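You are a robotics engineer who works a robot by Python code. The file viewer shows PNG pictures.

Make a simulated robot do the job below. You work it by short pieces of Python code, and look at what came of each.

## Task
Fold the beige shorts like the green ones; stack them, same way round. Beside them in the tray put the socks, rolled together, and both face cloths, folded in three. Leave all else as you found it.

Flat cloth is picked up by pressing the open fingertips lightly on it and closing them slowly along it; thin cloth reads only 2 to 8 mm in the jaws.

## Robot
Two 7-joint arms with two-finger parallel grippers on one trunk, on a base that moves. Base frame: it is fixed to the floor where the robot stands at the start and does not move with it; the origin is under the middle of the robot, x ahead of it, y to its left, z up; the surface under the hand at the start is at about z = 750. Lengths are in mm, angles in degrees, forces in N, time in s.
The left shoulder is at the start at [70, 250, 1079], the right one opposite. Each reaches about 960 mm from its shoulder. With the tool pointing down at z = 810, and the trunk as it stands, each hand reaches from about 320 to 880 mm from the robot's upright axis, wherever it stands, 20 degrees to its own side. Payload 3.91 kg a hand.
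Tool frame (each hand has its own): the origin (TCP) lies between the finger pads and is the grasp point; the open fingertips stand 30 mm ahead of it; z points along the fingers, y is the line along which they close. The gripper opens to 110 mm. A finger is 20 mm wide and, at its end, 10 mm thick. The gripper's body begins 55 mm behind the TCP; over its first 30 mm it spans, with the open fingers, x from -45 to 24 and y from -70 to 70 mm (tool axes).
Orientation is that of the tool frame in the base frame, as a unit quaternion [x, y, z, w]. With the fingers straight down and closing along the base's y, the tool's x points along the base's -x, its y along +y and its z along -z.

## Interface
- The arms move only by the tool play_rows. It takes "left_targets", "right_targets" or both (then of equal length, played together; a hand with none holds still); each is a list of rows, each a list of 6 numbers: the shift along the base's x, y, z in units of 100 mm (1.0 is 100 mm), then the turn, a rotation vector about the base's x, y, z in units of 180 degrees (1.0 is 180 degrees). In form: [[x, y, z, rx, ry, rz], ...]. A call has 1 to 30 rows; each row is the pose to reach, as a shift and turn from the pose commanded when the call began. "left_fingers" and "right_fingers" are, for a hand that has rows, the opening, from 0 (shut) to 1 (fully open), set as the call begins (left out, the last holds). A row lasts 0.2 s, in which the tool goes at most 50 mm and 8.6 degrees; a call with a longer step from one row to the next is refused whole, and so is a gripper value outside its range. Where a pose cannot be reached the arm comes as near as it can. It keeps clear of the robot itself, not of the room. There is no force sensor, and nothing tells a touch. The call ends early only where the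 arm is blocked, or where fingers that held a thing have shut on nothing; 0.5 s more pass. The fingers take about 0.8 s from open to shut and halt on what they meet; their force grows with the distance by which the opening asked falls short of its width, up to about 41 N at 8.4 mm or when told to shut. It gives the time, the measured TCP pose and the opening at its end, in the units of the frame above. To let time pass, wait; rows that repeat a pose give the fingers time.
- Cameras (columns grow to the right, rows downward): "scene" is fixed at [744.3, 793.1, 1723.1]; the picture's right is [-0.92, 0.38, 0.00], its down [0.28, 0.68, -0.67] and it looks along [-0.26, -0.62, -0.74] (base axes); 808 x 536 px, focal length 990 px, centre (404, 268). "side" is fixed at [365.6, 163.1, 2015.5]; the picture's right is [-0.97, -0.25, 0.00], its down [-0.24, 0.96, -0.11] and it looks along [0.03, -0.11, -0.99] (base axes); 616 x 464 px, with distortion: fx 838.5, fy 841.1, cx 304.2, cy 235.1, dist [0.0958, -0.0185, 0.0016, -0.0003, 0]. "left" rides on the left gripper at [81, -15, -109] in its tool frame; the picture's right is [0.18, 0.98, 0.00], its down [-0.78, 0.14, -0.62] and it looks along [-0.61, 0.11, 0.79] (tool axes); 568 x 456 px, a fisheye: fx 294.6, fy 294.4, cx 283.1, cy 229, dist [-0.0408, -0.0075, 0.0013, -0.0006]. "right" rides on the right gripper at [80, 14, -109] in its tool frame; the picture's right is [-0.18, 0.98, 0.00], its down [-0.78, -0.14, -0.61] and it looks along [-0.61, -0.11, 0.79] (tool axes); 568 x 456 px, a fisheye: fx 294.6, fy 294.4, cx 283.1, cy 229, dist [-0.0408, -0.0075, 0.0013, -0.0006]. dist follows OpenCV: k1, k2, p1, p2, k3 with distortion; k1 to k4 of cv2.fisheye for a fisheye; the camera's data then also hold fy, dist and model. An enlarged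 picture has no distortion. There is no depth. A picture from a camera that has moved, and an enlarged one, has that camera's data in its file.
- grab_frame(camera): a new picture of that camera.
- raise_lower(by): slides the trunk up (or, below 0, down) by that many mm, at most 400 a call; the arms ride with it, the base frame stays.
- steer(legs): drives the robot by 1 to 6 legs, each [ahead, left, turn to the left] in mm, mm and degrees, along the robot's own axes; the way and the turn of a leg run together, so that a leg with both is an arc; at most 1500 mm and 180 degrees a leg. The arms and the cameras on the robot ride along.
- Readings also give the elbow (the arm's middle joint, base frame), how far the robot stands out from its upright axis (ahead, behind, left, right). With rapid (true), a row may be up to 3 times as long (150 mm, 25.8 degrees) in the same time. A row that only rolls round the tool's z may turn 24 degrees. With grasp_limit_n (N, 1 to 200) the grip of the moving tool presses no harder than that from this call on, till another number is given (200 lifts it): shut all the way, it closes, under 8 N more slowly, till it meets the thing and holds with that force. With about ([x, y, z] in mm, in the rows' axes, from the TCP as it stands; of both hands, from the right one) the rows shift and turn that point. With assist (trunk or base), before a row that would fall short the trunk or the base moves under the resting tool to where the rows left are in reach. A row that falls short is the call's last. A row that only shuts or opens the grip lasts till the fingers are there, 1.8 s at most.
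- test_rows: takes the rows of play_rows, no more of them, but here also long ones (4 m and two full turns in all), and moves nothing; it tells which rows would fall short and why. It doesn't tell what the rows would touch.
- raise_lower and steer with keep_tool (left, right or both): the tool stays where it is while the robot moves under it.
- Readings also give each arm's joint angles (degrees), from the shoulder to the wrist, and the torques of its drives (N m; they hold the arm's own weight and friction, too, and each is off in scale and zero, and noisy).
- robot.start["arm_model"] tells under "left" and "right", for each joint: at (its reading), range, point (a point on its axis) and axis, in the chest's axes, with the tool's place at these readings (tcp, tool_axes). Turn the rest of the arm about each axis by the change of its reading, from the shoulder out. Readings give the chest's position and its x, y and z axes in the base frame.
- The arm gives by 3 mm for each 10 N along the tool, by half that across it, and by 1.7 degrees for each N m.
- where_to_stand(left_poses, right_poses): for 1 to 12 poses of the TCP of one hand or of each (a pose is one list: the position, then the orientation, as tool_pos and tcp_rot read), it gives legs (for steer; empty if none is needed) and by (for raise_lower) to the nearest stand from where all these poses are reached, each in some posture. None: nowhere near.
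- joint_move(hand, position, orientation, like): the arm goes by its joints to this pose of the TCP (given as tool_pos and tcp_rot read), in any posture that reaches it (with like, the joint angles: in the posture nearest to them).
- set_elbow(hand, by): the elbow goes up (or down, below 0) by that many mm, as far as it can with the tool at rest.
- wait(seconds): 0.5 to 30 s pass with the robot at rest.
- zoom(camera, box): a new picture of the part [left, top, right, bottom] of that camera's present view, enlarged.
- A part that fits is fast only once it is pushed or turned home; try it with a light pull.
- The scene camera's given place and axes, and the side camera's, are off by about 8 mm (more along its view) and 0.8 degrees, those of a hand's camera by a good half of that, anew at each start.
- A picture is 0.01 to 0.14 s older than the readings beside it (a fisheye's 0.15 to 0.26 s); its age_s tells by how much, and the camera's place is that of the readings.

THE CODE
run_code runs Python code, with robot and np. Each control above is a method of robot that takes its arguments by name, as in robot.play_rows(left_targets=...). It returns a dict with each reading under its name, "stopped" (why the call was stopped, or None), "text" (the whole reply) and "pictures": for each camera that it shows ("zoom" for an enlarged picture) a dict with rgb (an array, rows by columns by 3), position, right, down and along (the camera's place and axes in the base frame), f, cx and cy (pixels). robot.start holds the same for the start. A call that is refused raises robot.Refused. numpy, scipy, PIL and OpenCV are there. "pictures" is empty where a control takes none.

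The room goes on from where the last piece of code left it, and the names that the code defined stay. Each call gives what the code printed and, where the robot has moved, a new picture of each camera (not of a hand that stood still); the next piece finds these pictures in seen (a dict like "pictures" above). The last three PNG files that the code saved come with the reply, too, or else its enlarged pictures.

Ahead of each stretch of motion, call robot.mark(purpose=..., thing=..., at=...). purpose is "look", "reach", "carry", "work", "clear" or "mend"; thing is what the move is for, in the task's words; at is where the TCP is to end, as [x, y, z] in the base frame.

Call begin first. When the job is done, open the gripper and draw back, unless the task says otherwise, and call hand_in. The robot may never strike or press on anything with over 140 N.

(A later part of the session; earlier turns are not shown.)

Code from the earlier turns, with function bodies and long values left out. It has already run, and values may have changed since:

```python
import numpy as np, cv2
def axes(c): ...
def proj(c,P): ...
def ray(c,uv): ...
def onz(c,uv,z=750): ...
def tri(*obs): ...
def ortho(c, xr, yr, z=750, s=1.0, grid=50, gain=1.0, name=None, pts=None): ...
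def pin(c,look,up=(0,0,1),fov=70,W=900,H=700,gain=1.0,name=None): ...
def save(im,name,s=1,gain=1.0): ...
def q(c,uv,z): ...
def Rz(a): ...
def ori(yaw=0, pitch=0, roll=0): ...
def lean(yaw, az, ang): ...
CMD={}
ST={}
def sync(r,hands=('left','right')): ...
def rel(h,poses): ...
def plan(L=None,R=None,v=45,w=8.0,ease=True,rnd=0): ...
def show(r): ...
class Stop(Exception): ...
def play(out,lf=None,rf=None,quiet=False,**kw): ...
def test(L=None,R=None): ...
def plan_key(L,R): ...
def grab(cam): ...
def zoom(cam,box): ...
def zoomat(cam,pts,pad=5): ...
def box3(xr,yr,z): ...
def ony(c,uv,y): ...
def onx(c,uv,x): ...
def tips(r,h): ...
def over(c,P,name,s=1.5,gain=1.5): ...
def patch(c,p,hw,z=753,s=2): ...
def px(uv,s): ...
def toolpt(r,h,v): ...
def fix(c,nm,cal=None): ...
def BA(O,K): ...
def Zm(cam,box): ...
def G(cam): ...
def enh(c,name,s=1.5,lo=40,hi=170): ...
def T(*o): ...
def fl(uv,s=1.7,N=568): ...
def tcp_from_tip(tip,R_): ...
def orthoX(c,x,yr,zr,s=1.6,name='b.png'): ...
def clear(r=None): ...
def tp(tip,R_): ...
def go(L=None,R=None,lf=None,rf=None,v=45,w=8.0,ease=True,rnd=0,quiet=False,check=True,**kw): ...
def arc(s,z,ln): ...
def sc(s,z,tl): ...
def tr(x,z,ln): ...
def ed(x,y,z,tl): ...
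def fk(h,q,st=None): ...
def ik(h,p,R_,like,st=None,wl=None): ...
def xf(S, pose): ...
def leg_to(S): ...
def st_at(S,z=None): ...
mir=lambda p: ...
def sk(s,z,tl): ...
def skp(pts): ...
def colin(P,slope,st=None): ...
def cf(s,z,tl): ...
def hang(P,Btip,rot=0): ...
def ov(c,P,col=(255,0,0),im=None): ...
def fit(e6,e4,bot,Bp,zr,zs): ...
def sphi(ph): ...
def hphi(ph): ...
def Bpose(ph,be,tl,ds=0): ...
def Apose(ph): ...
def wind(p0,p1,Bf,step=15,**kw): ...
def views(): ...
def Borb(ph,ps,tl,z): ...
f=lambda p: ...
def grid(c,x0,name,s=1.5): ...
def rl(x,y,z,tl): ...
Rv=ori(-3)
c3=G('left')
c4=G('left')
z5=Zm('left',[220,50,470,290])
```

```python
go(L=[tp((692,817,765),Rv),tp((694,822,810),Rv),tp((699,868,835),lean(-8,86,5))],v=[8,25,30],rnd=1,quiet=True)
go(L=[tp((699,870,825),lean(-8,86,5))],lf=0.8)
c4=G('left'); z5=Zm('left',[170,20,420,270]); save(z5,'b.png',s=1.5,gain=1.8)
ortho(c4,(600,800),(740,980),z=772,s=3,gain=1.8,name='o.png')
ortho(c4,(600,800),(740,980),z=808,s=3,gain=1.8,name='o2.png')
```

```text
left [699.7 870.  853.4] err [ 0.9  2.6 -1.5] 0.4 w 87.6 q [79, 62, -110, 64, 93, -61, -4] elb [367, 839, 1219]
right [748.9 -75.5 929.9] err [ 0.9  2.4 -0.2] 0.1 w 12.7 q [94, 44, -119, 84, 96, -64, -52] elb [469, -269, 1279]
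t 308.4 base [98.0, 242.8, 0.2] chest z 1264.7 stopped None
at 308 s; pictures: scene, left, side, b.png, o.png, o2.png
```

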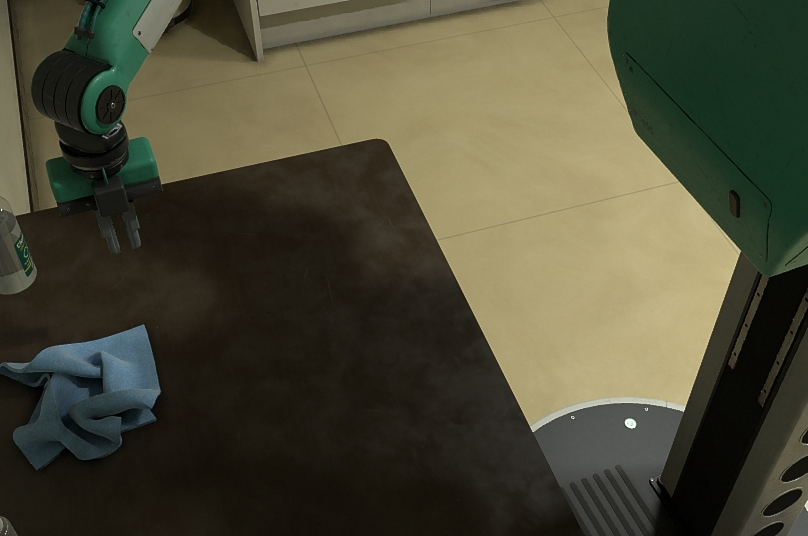

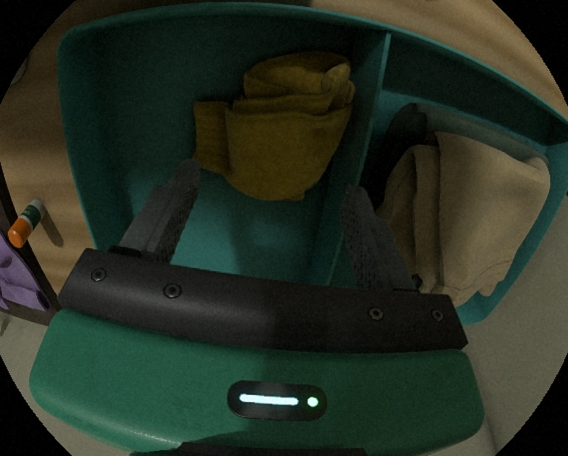

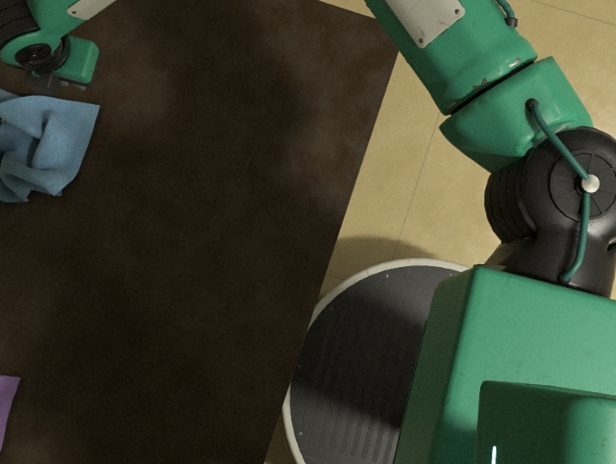

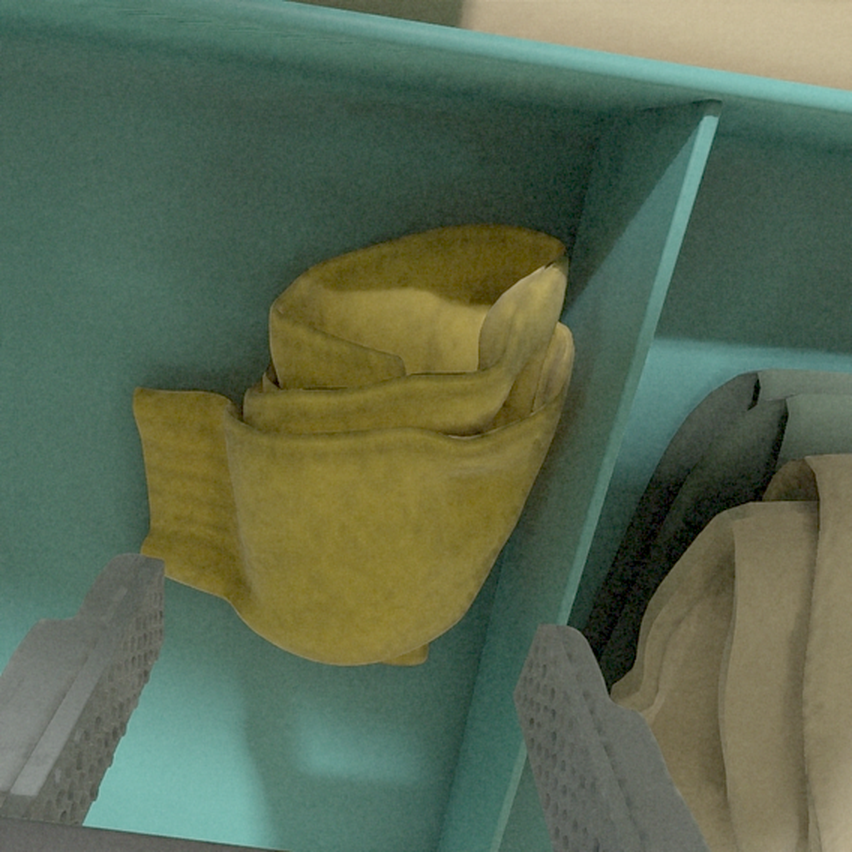

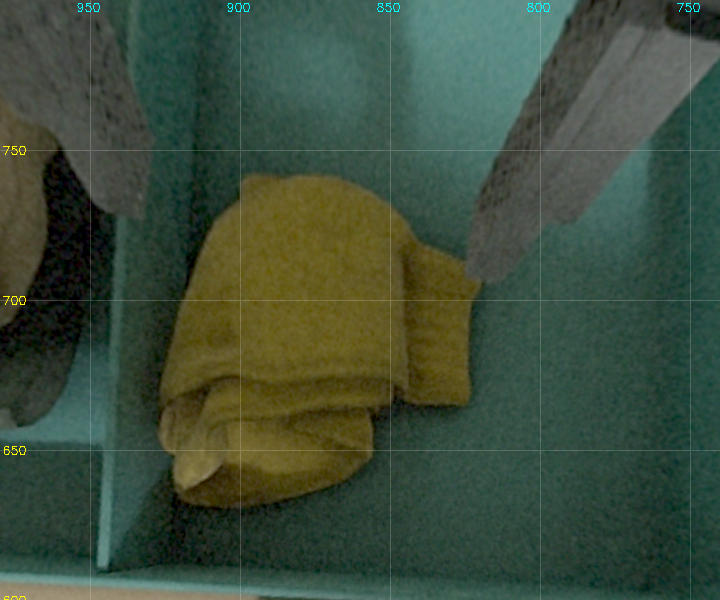

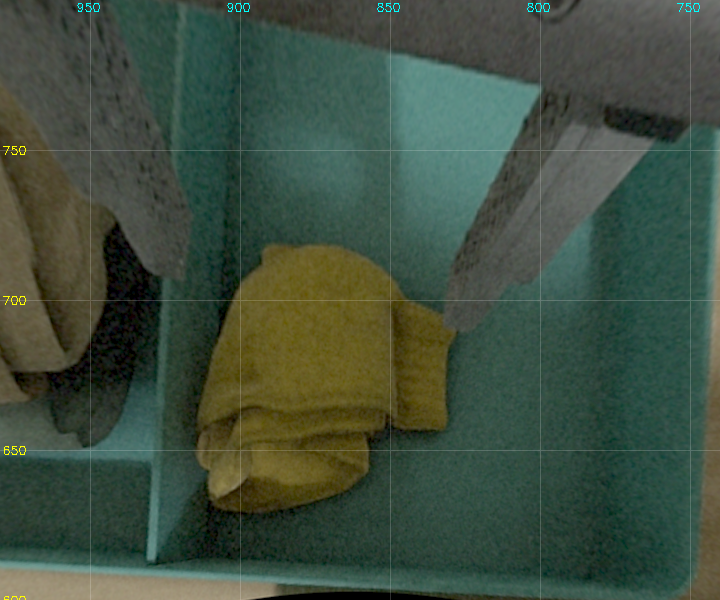

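```python
Rg=lean(-8,86,3)
go(L=[tp((703,870,795),Rg),tp((703,870,773),Rg)],lf=0.68,v=[15,10],quiet=True)
c3=G('left')
go(L=[tp((703,871,774),Rg),tp((703,872,777),Rg),tp((703,873,782),Rg),tp((703,874,788),Rg)],lf=0.24,v=7,ease=False,grasp_limit_n=35)
c4=G('left')
go(L=[tp((700,885,825),lean(-4,86,18))],v=14)
c5=G('left'); save(np.hstack([c3['rgb'],c4['rgb'],c5['rgb']]),'a.png',s=1.1,gain=1.9)
z5=Zm('left',[170,40,400,290]); save(z5,'b.png',s=1.5,gain=1.8)
```

```text
left [704.8 874.4 816.3] err [ 1.9  2.  -1.7] 0.2 w 34.3 q [73, 58, -107, 56, 97, -59, -9] elb [381, 826, 1194]
right [749.2 -75.7 929.7] err [ 1.2  2.2 -0.4] 0.1 w 12.7 q [94, 44, -119, 84, 96, -64, -52] elb [469, -269, 1279]
t 311.0 base [98.0, 242.8, 0.2] chest z 1264.6 stopped None
left [700.9 877.7 852.8] err [ 1.5  1.9 -0.7] 0.4 w 26.5 q [82, 60, -115, 69, 77, -61, 14] elb [374, 836, 1226]
right [749.2 -75.6 929.7] err [ 1.2  2.3 -0.4] 0.1 w 12.7 q [94, 44, -119, 84, 96, -64, -52] elb [469, -269, 1279]
t 312.8 base [98.0, 242.8, 0.2] chest z 1264.8 stopped None
at 313 s; pictures: scene, left, side, a.png, b.png
```

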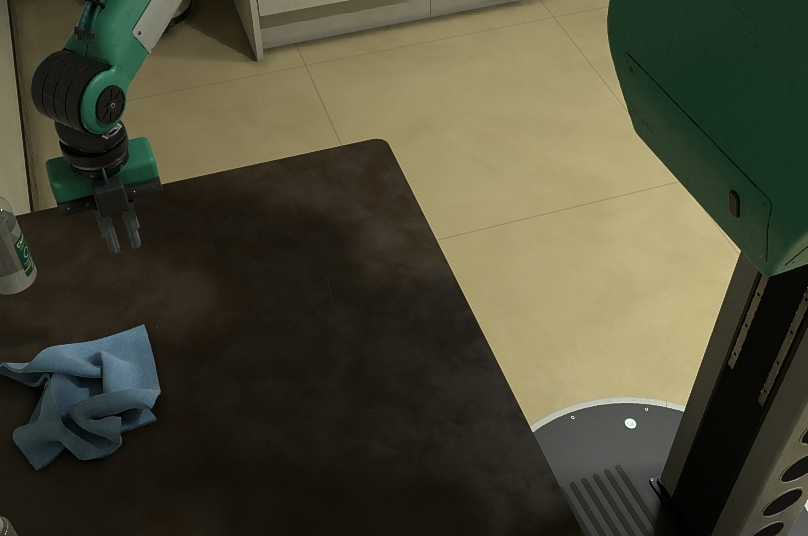

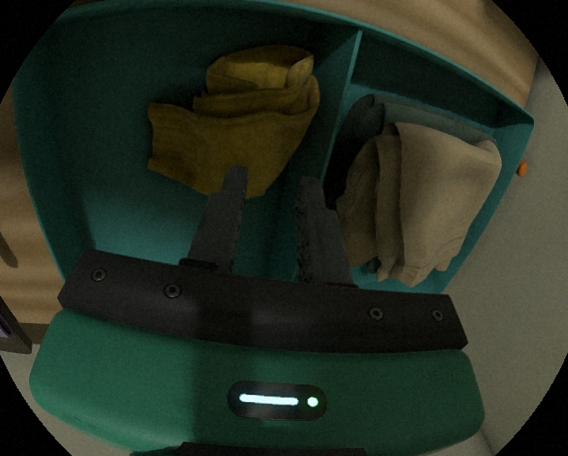

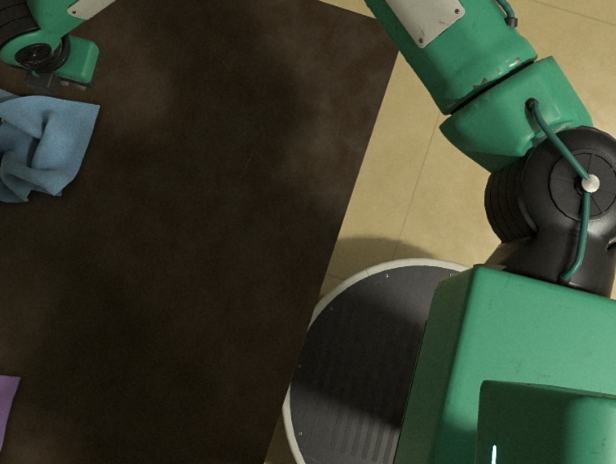

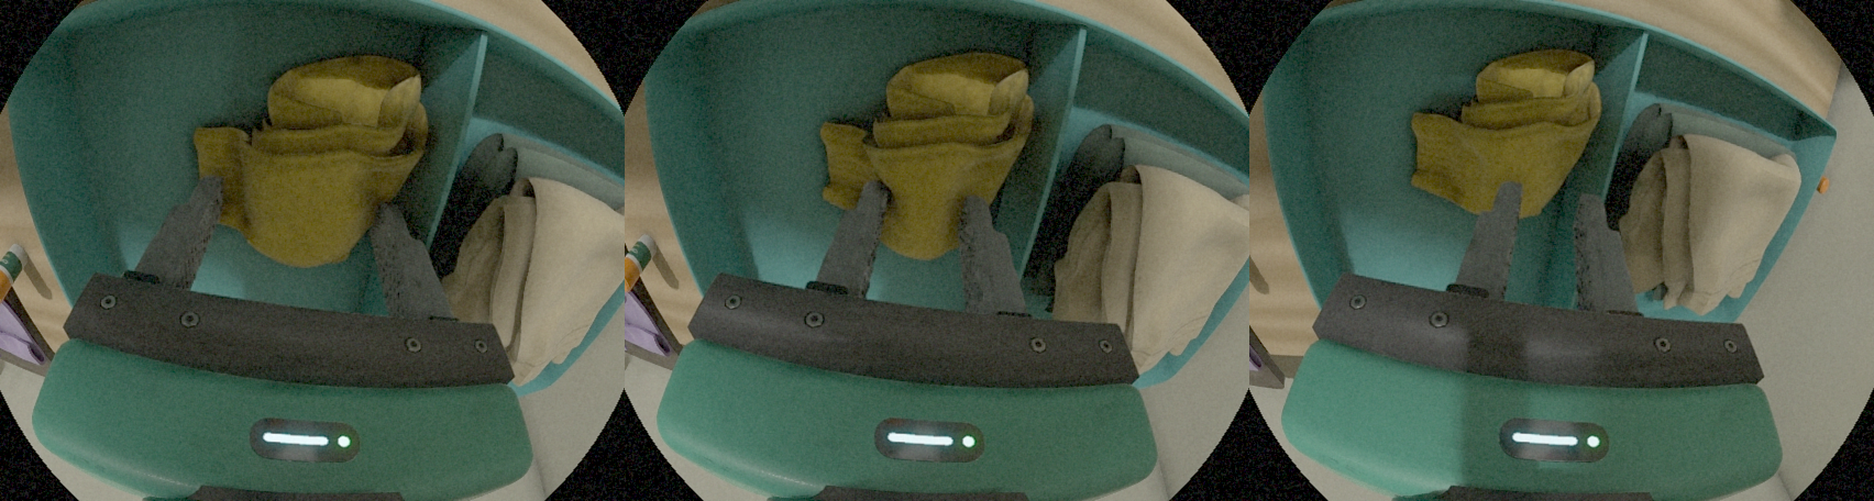

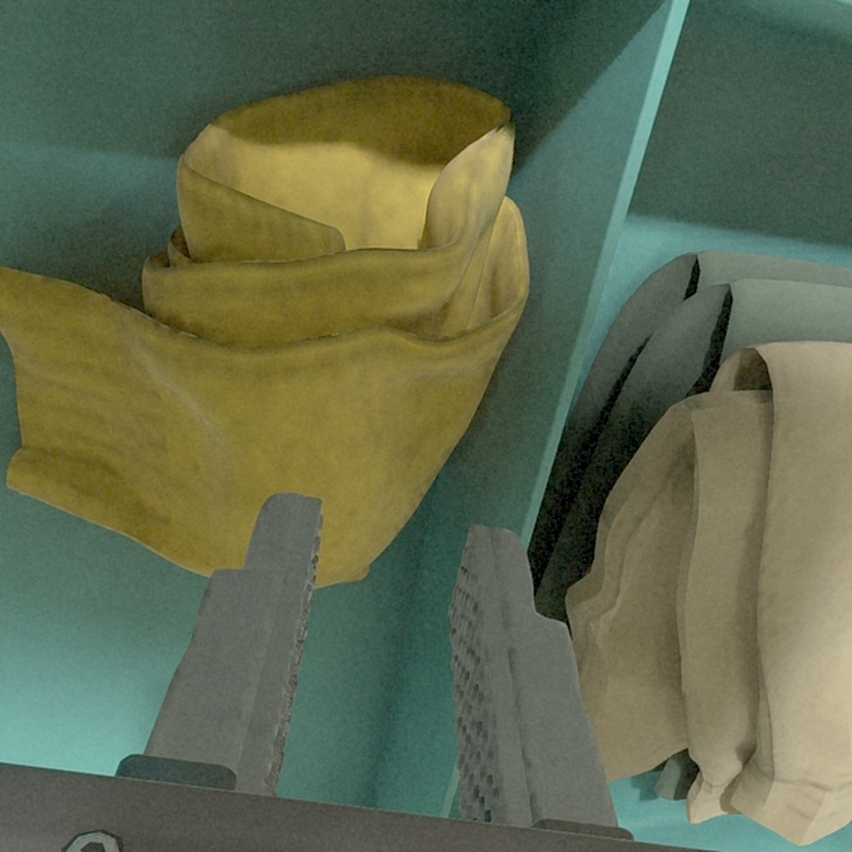

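```python
Rg=lean(-8,86,0)
go(L=[tp((699,871,800),Rg),tp((699,871,765),Rg)],lf=0.69,v=[18,10],quiet=True)
c3=G('left'); show(ST)
go(L=[tp((699,871,765),Rg)]*4+[tp((699,871,767),Rg)],lf=0.2,ease=False,grasp_limit_n=35)
c4=G('left')
save(np.hstack([c3['rgb'],c4['rgb']]),'a.png',s=1.4,gain=1.9)
```

```text
left [701.2 872.4 793. ] err [ 2.2  1.4 -2. ] 0.2 w 75.6 q [71, 56, -108, 53, 103, -57, -14] elb [387, 819, 1183]
right [749.5 -75.4 929.6] err [ 1.5  2.5 -0.5] 0.1 w 12.7 q [94, 44, -119, 84, 96, -64, -52] elb [469, -269, 1278]
t 314.6 base [98.0, 242.9, 0.2] chest z 1264.1 stopped None
left [700.3 873.5 796.2] err [ 1.3  2.5 -0.8] 0.3 w 35.8 q [72, 57, -108, 53, 103, -57, -14] elb [385, 821, 1184]
right [749.  -75.5 929.9] err [ 1.   2.4 -0.2] 0.1 w 12.7 q [94, 44, -119, 84, 96, -64, -52] elb [469, -269, 1278]
t 315.8 base [98.0, 242.8, 0.2] chest z 1264.0 stopped None
at 316 s; pictures: scene, left, side, a.png
```

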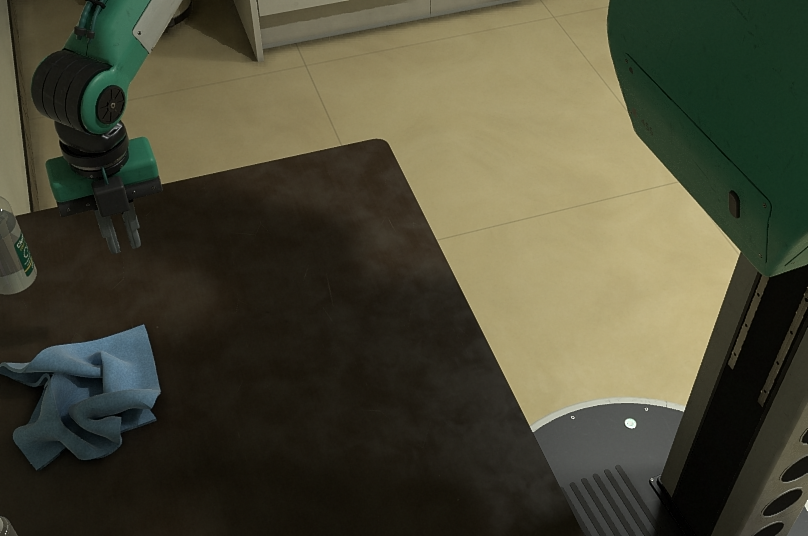

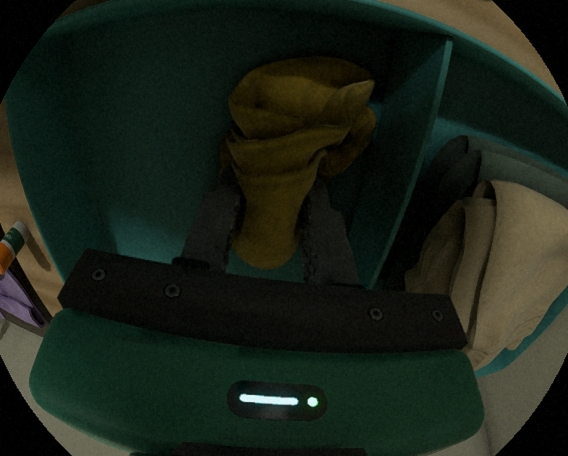

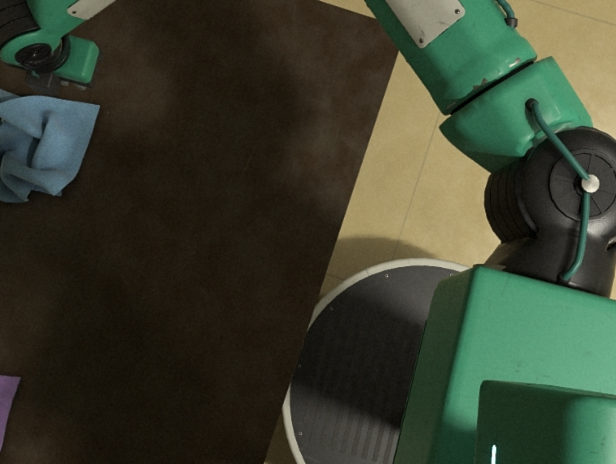

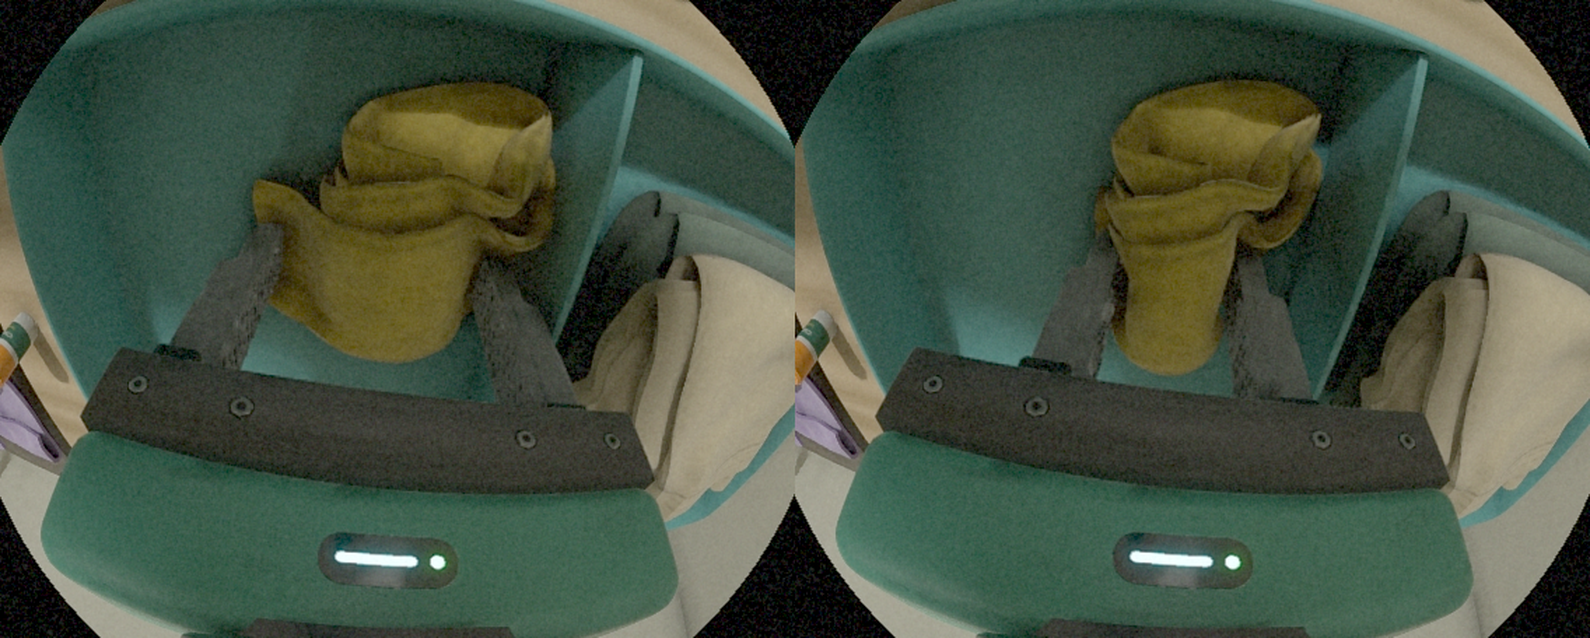

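```python
go(L=[tp((699,871,772),Rg),tp((700,875,815),lean(-6,86,10))],v=[3,14],ease=False)
c5=G('left'); save(c5,'a.png',s=1.7,gain=1.9)
z5=Zm('left',[170,40,400,290]); save(z5,'b.png',s=1.5,gain=1.8)
zr=zoomat('right',[CMD['left'][0]+np.array([a,b,c]) for a in(-90,90) for b in (0,) for c in (-90,60)]); save(zr,'c.png',gain=1.5)
```

```text
left [701.  871.8 843.4] err [ 1.4  2.  -1.1] 0.2 w 21.6 q [80, 60, -113, 65, 88, -59, 3] elb [375, 834, 1221]
right [749.3 -75.8 929.5] err [ 1.3  2.1 -0.6] 0.1 w 12.7 q [94, 44, -119, 84, 96, -64, -52] elb [469, -269, 1278]
t 317.7 base [98.0, 242.8, 0.2] chest z 1264.5 stopped None
at 318 s; pictures: scene, left, side, a.png, b.png, c.png
```

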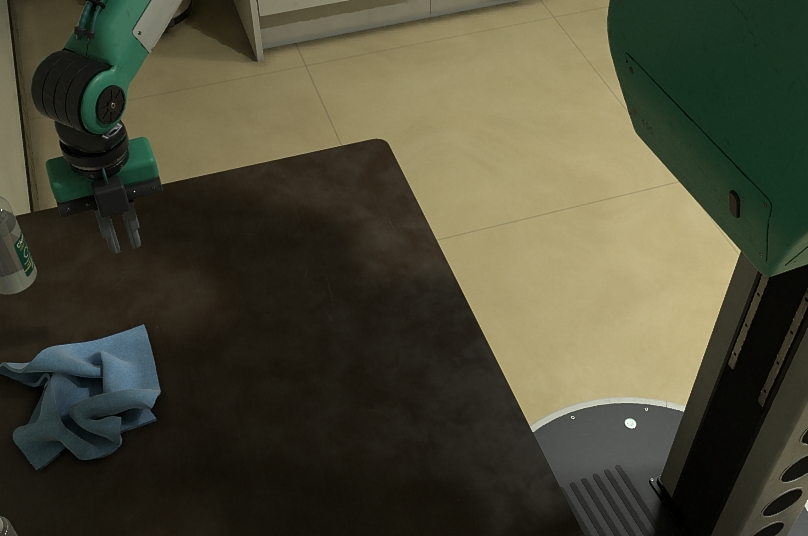

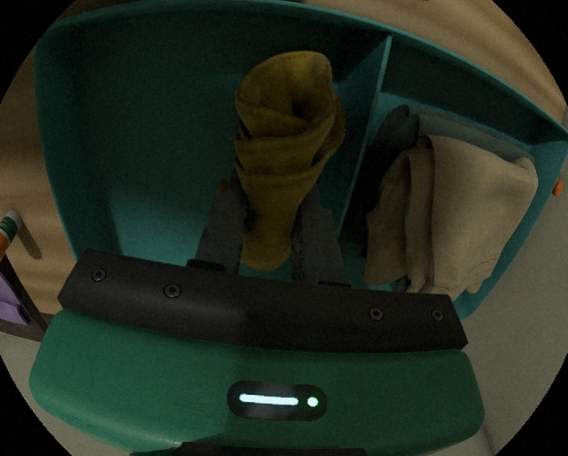

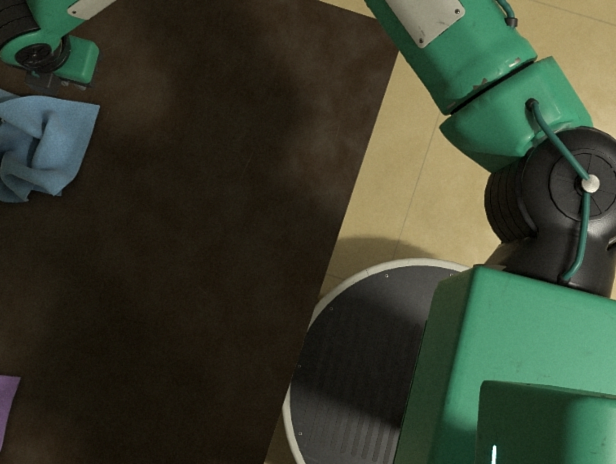

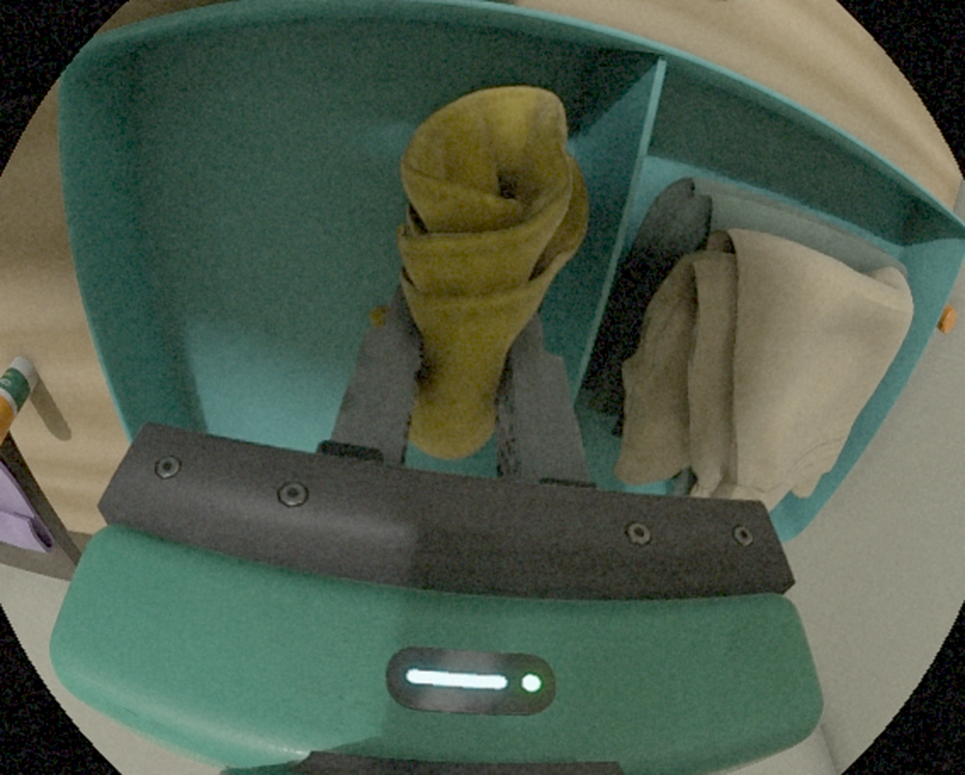

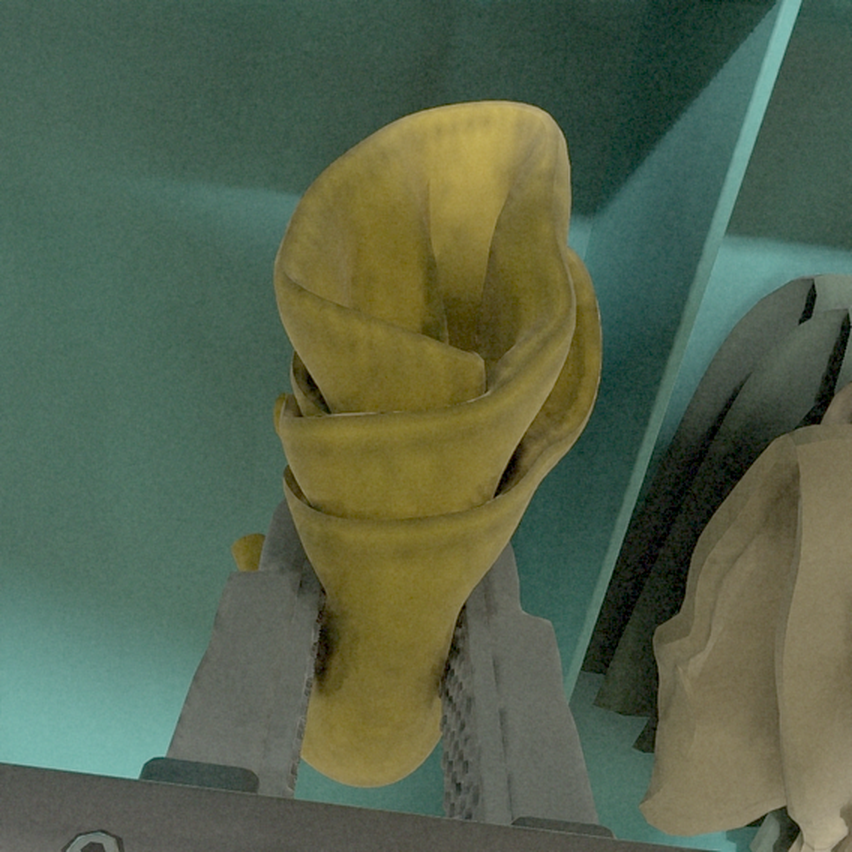

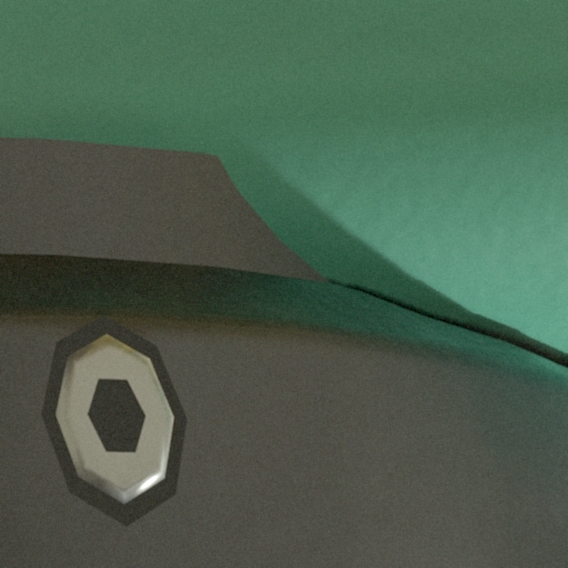

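```python
def rl(x,y,z,tl): return tp((x,y,z),lean(-4,86,tl))
go(L=[rl(722,872,795,25),rl(722,870,774,25)],v=[14,10],quiet=True)
go(L=[rl(722,870,779,22)]*2+[rl(722,868,785,15)],lf=0.72,grasp_limit_n=200,ease=False,quiet=True)
c3=G('left')
go(L=[rl(715,866,815,5),rl(700,864,835,0)],v=[12,20],rnd=0)
c4=G('left'); save(np.hstack([c3['rgb'],c4['rgb']]),'a.png',s=1.4,gain=1.9)
z5=Zm('left',[150,50,400,290]); save(z5,'b.png',s=1.5,gain=1.8)
ortho(c4,(600,830),(740,980),z=770,s=3,gain=1.8,name='o.png')
```

```text
left [701.8 865.2 864.4] err [ 1.8  1.2 -0.6] 0.4 w 79.7 q [78, 62, -106, 62, 98, -63, -5] elb [364, 840, 1219]
right [749.4 -75.7 929.6] err [ 1.4  2.2 -0.5] 0.1 w 12.7 q [94, 44, -119, 84, 96, -64, -52] elb [469, -269, 1279]
t 322.6 base [98.0, 242.8, 0.2] chest z 1265.5 stopped None
at 323 s; pictures: scene, left, side, a.png, b.png, o.png
```

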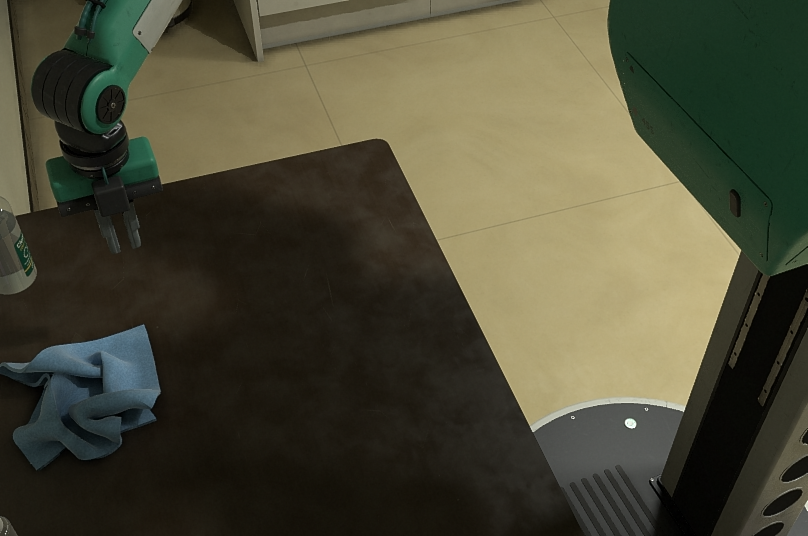

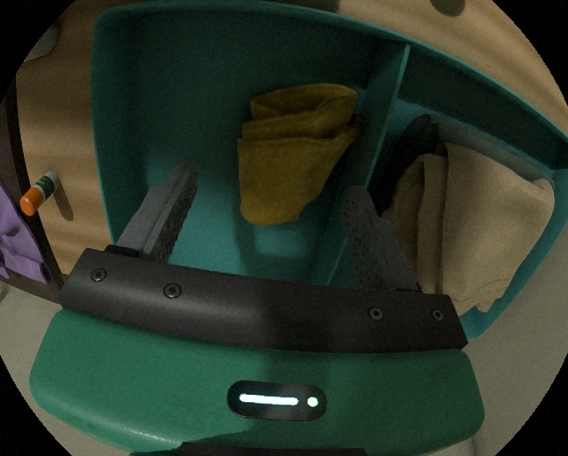

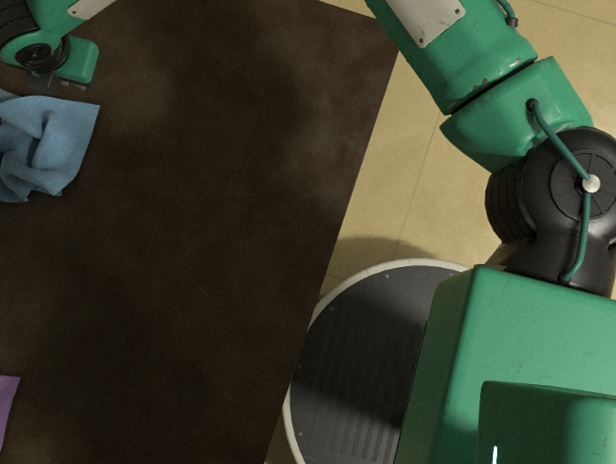

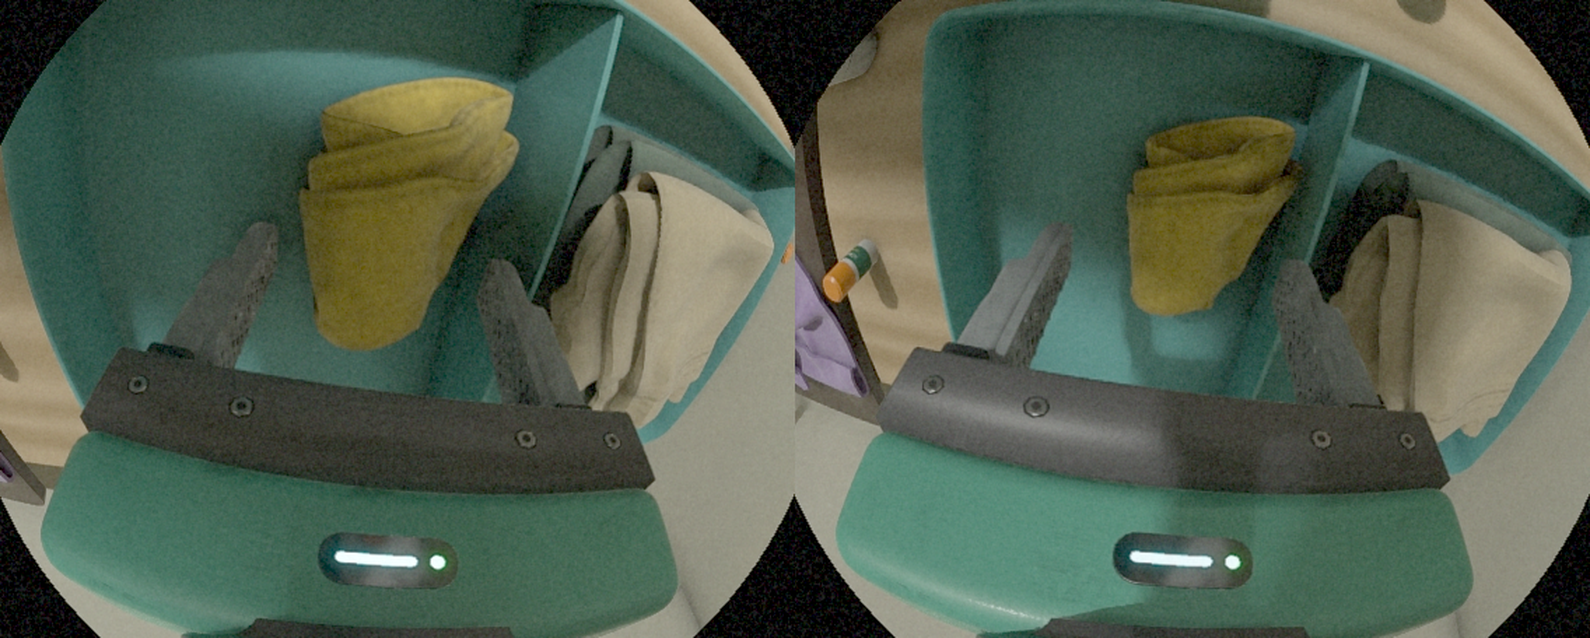

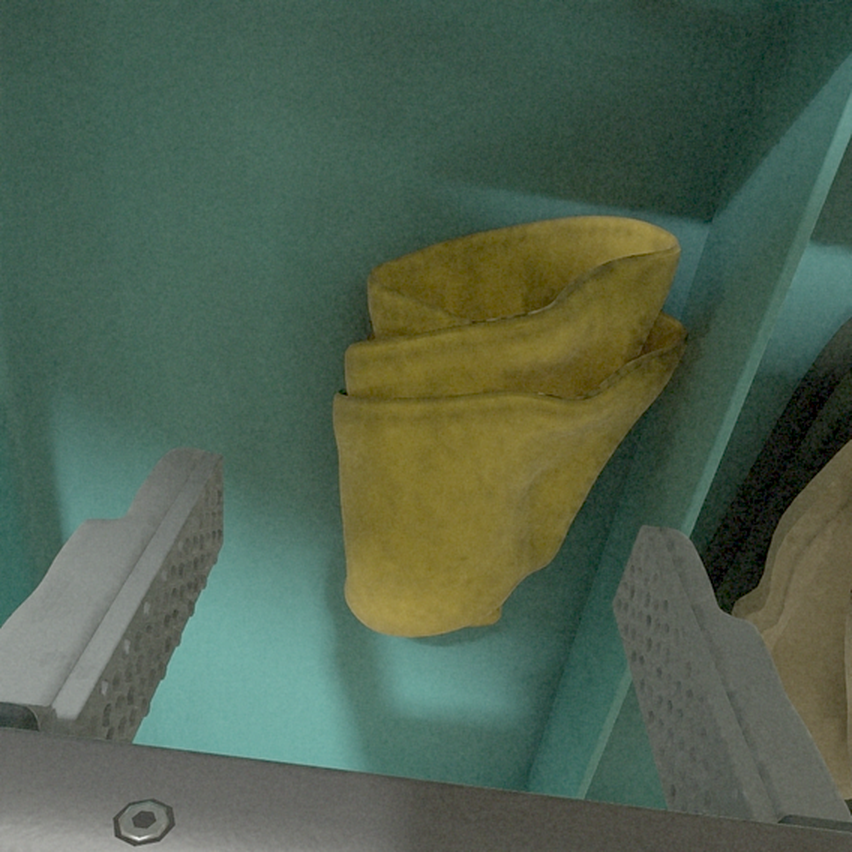

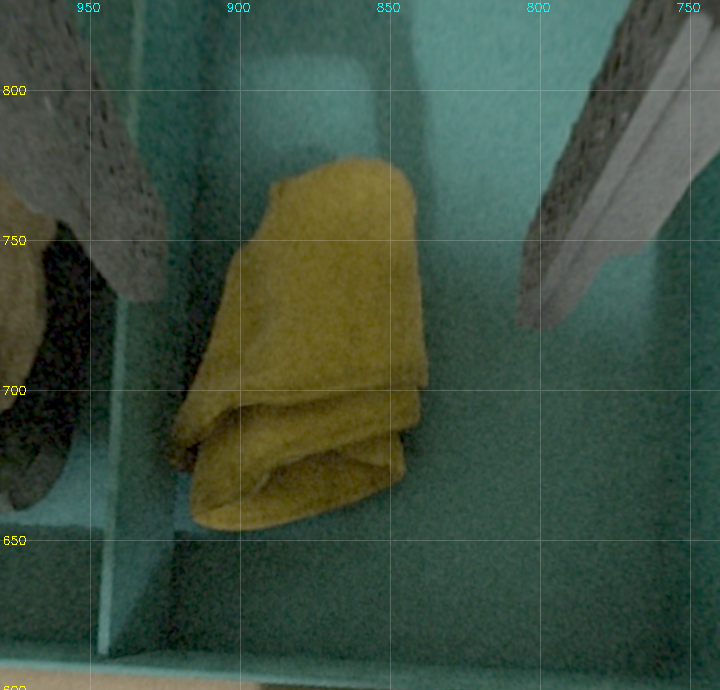

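```python
robot.mark(purpose='carry',thing='sock roll: snug to the divider',at=[715,848,788])
Rv=ori(-3)
go(L=[tp((712,812,815),Rv),tp((714,810,760),Rv)],lf=0,v=[25,16],quiet=True)
c3=G('left'); z3=Zm('left',[250,60,480,290]); save(z3,'b.png',s=1.5,gain=1.9)
print(ST['left_gripper_width'])
```

```text
0.0
at 324 s; pictures: scene, left, side, b.png
```

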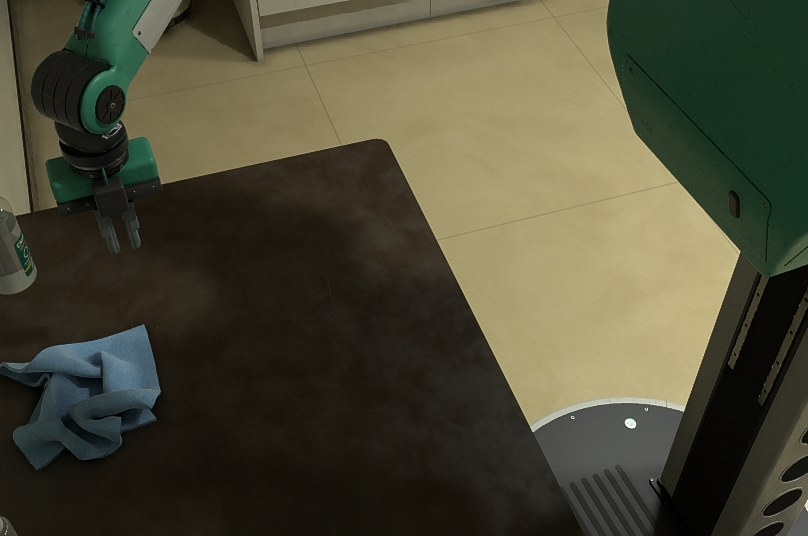

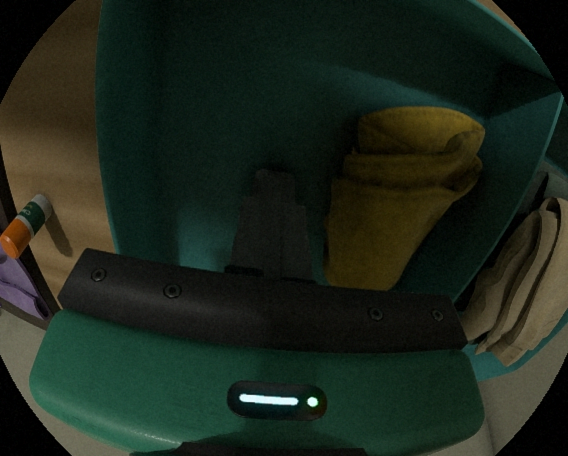

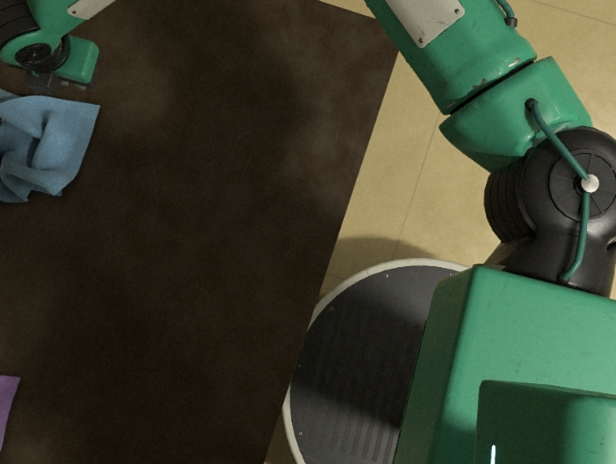

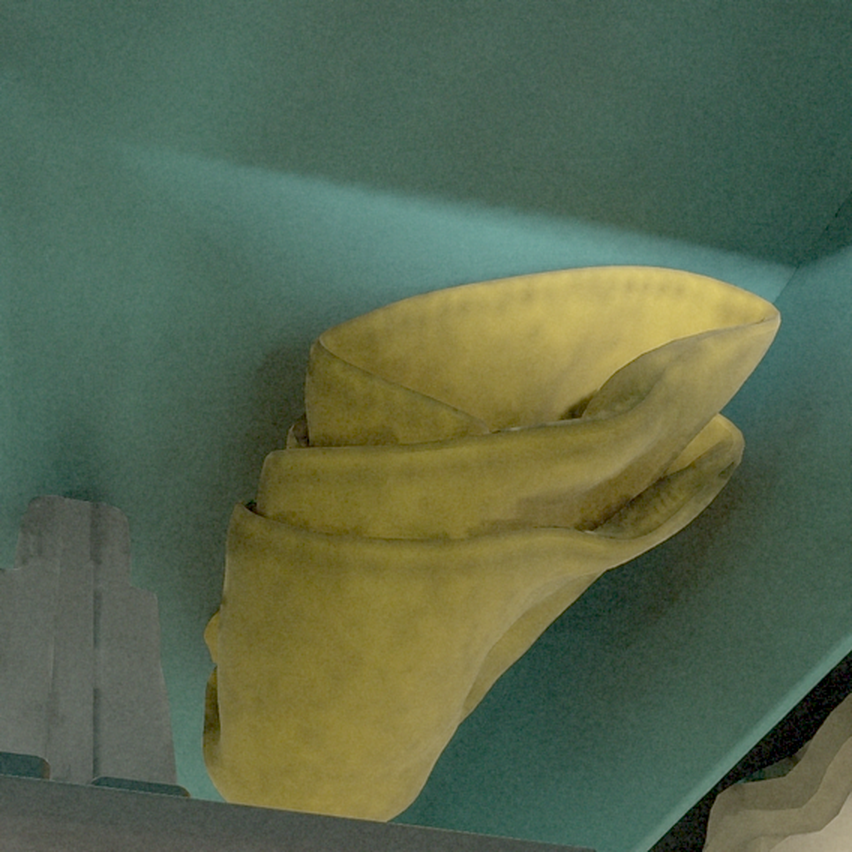

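```python
go(L=[tp((716,850,760),Rv)],v=9,quiet=True)
c3=G('left')
robot.mark(purpose='clear',thing='sock roll',at=[715,825,880])
go(L=[tp((715,830,762),Rv),tp((712,825,850),Rv)],v=[8,30])
c4=G('left'); save(np.hstack([c3['rgb'],c4['rgb']]),'a.png',s=1.4,gain=1.9)
z5=Zm('left',[220,50,420,250]); save(z5,'b.png',s=1.5,gain=1.8)
ortho(c4,(590,900),(730,980),z=765,s=3,gain=1.8,name='o.png')
```

```text
left [713.4 826.9 878.8] err [ 1.4  1.9 -1.2] 0.4 w 0.0 q [82, 61, -109, 67, 97, -64, 2] elb [373, 837, 1229]
right [749.2 -75.6 929.6] err [ 1.2  2.3 -0.5] 0.1 w 12.7 q [94, 44, -119, 84, 96, -64, -52] elb [469, -269, 1278]
t 327.8 base [98.0, 242.8, 0.2] chest z 1264.3 stopped None
at 328 s; pictures: scene, left, side, a.png, b.png, o.png
```

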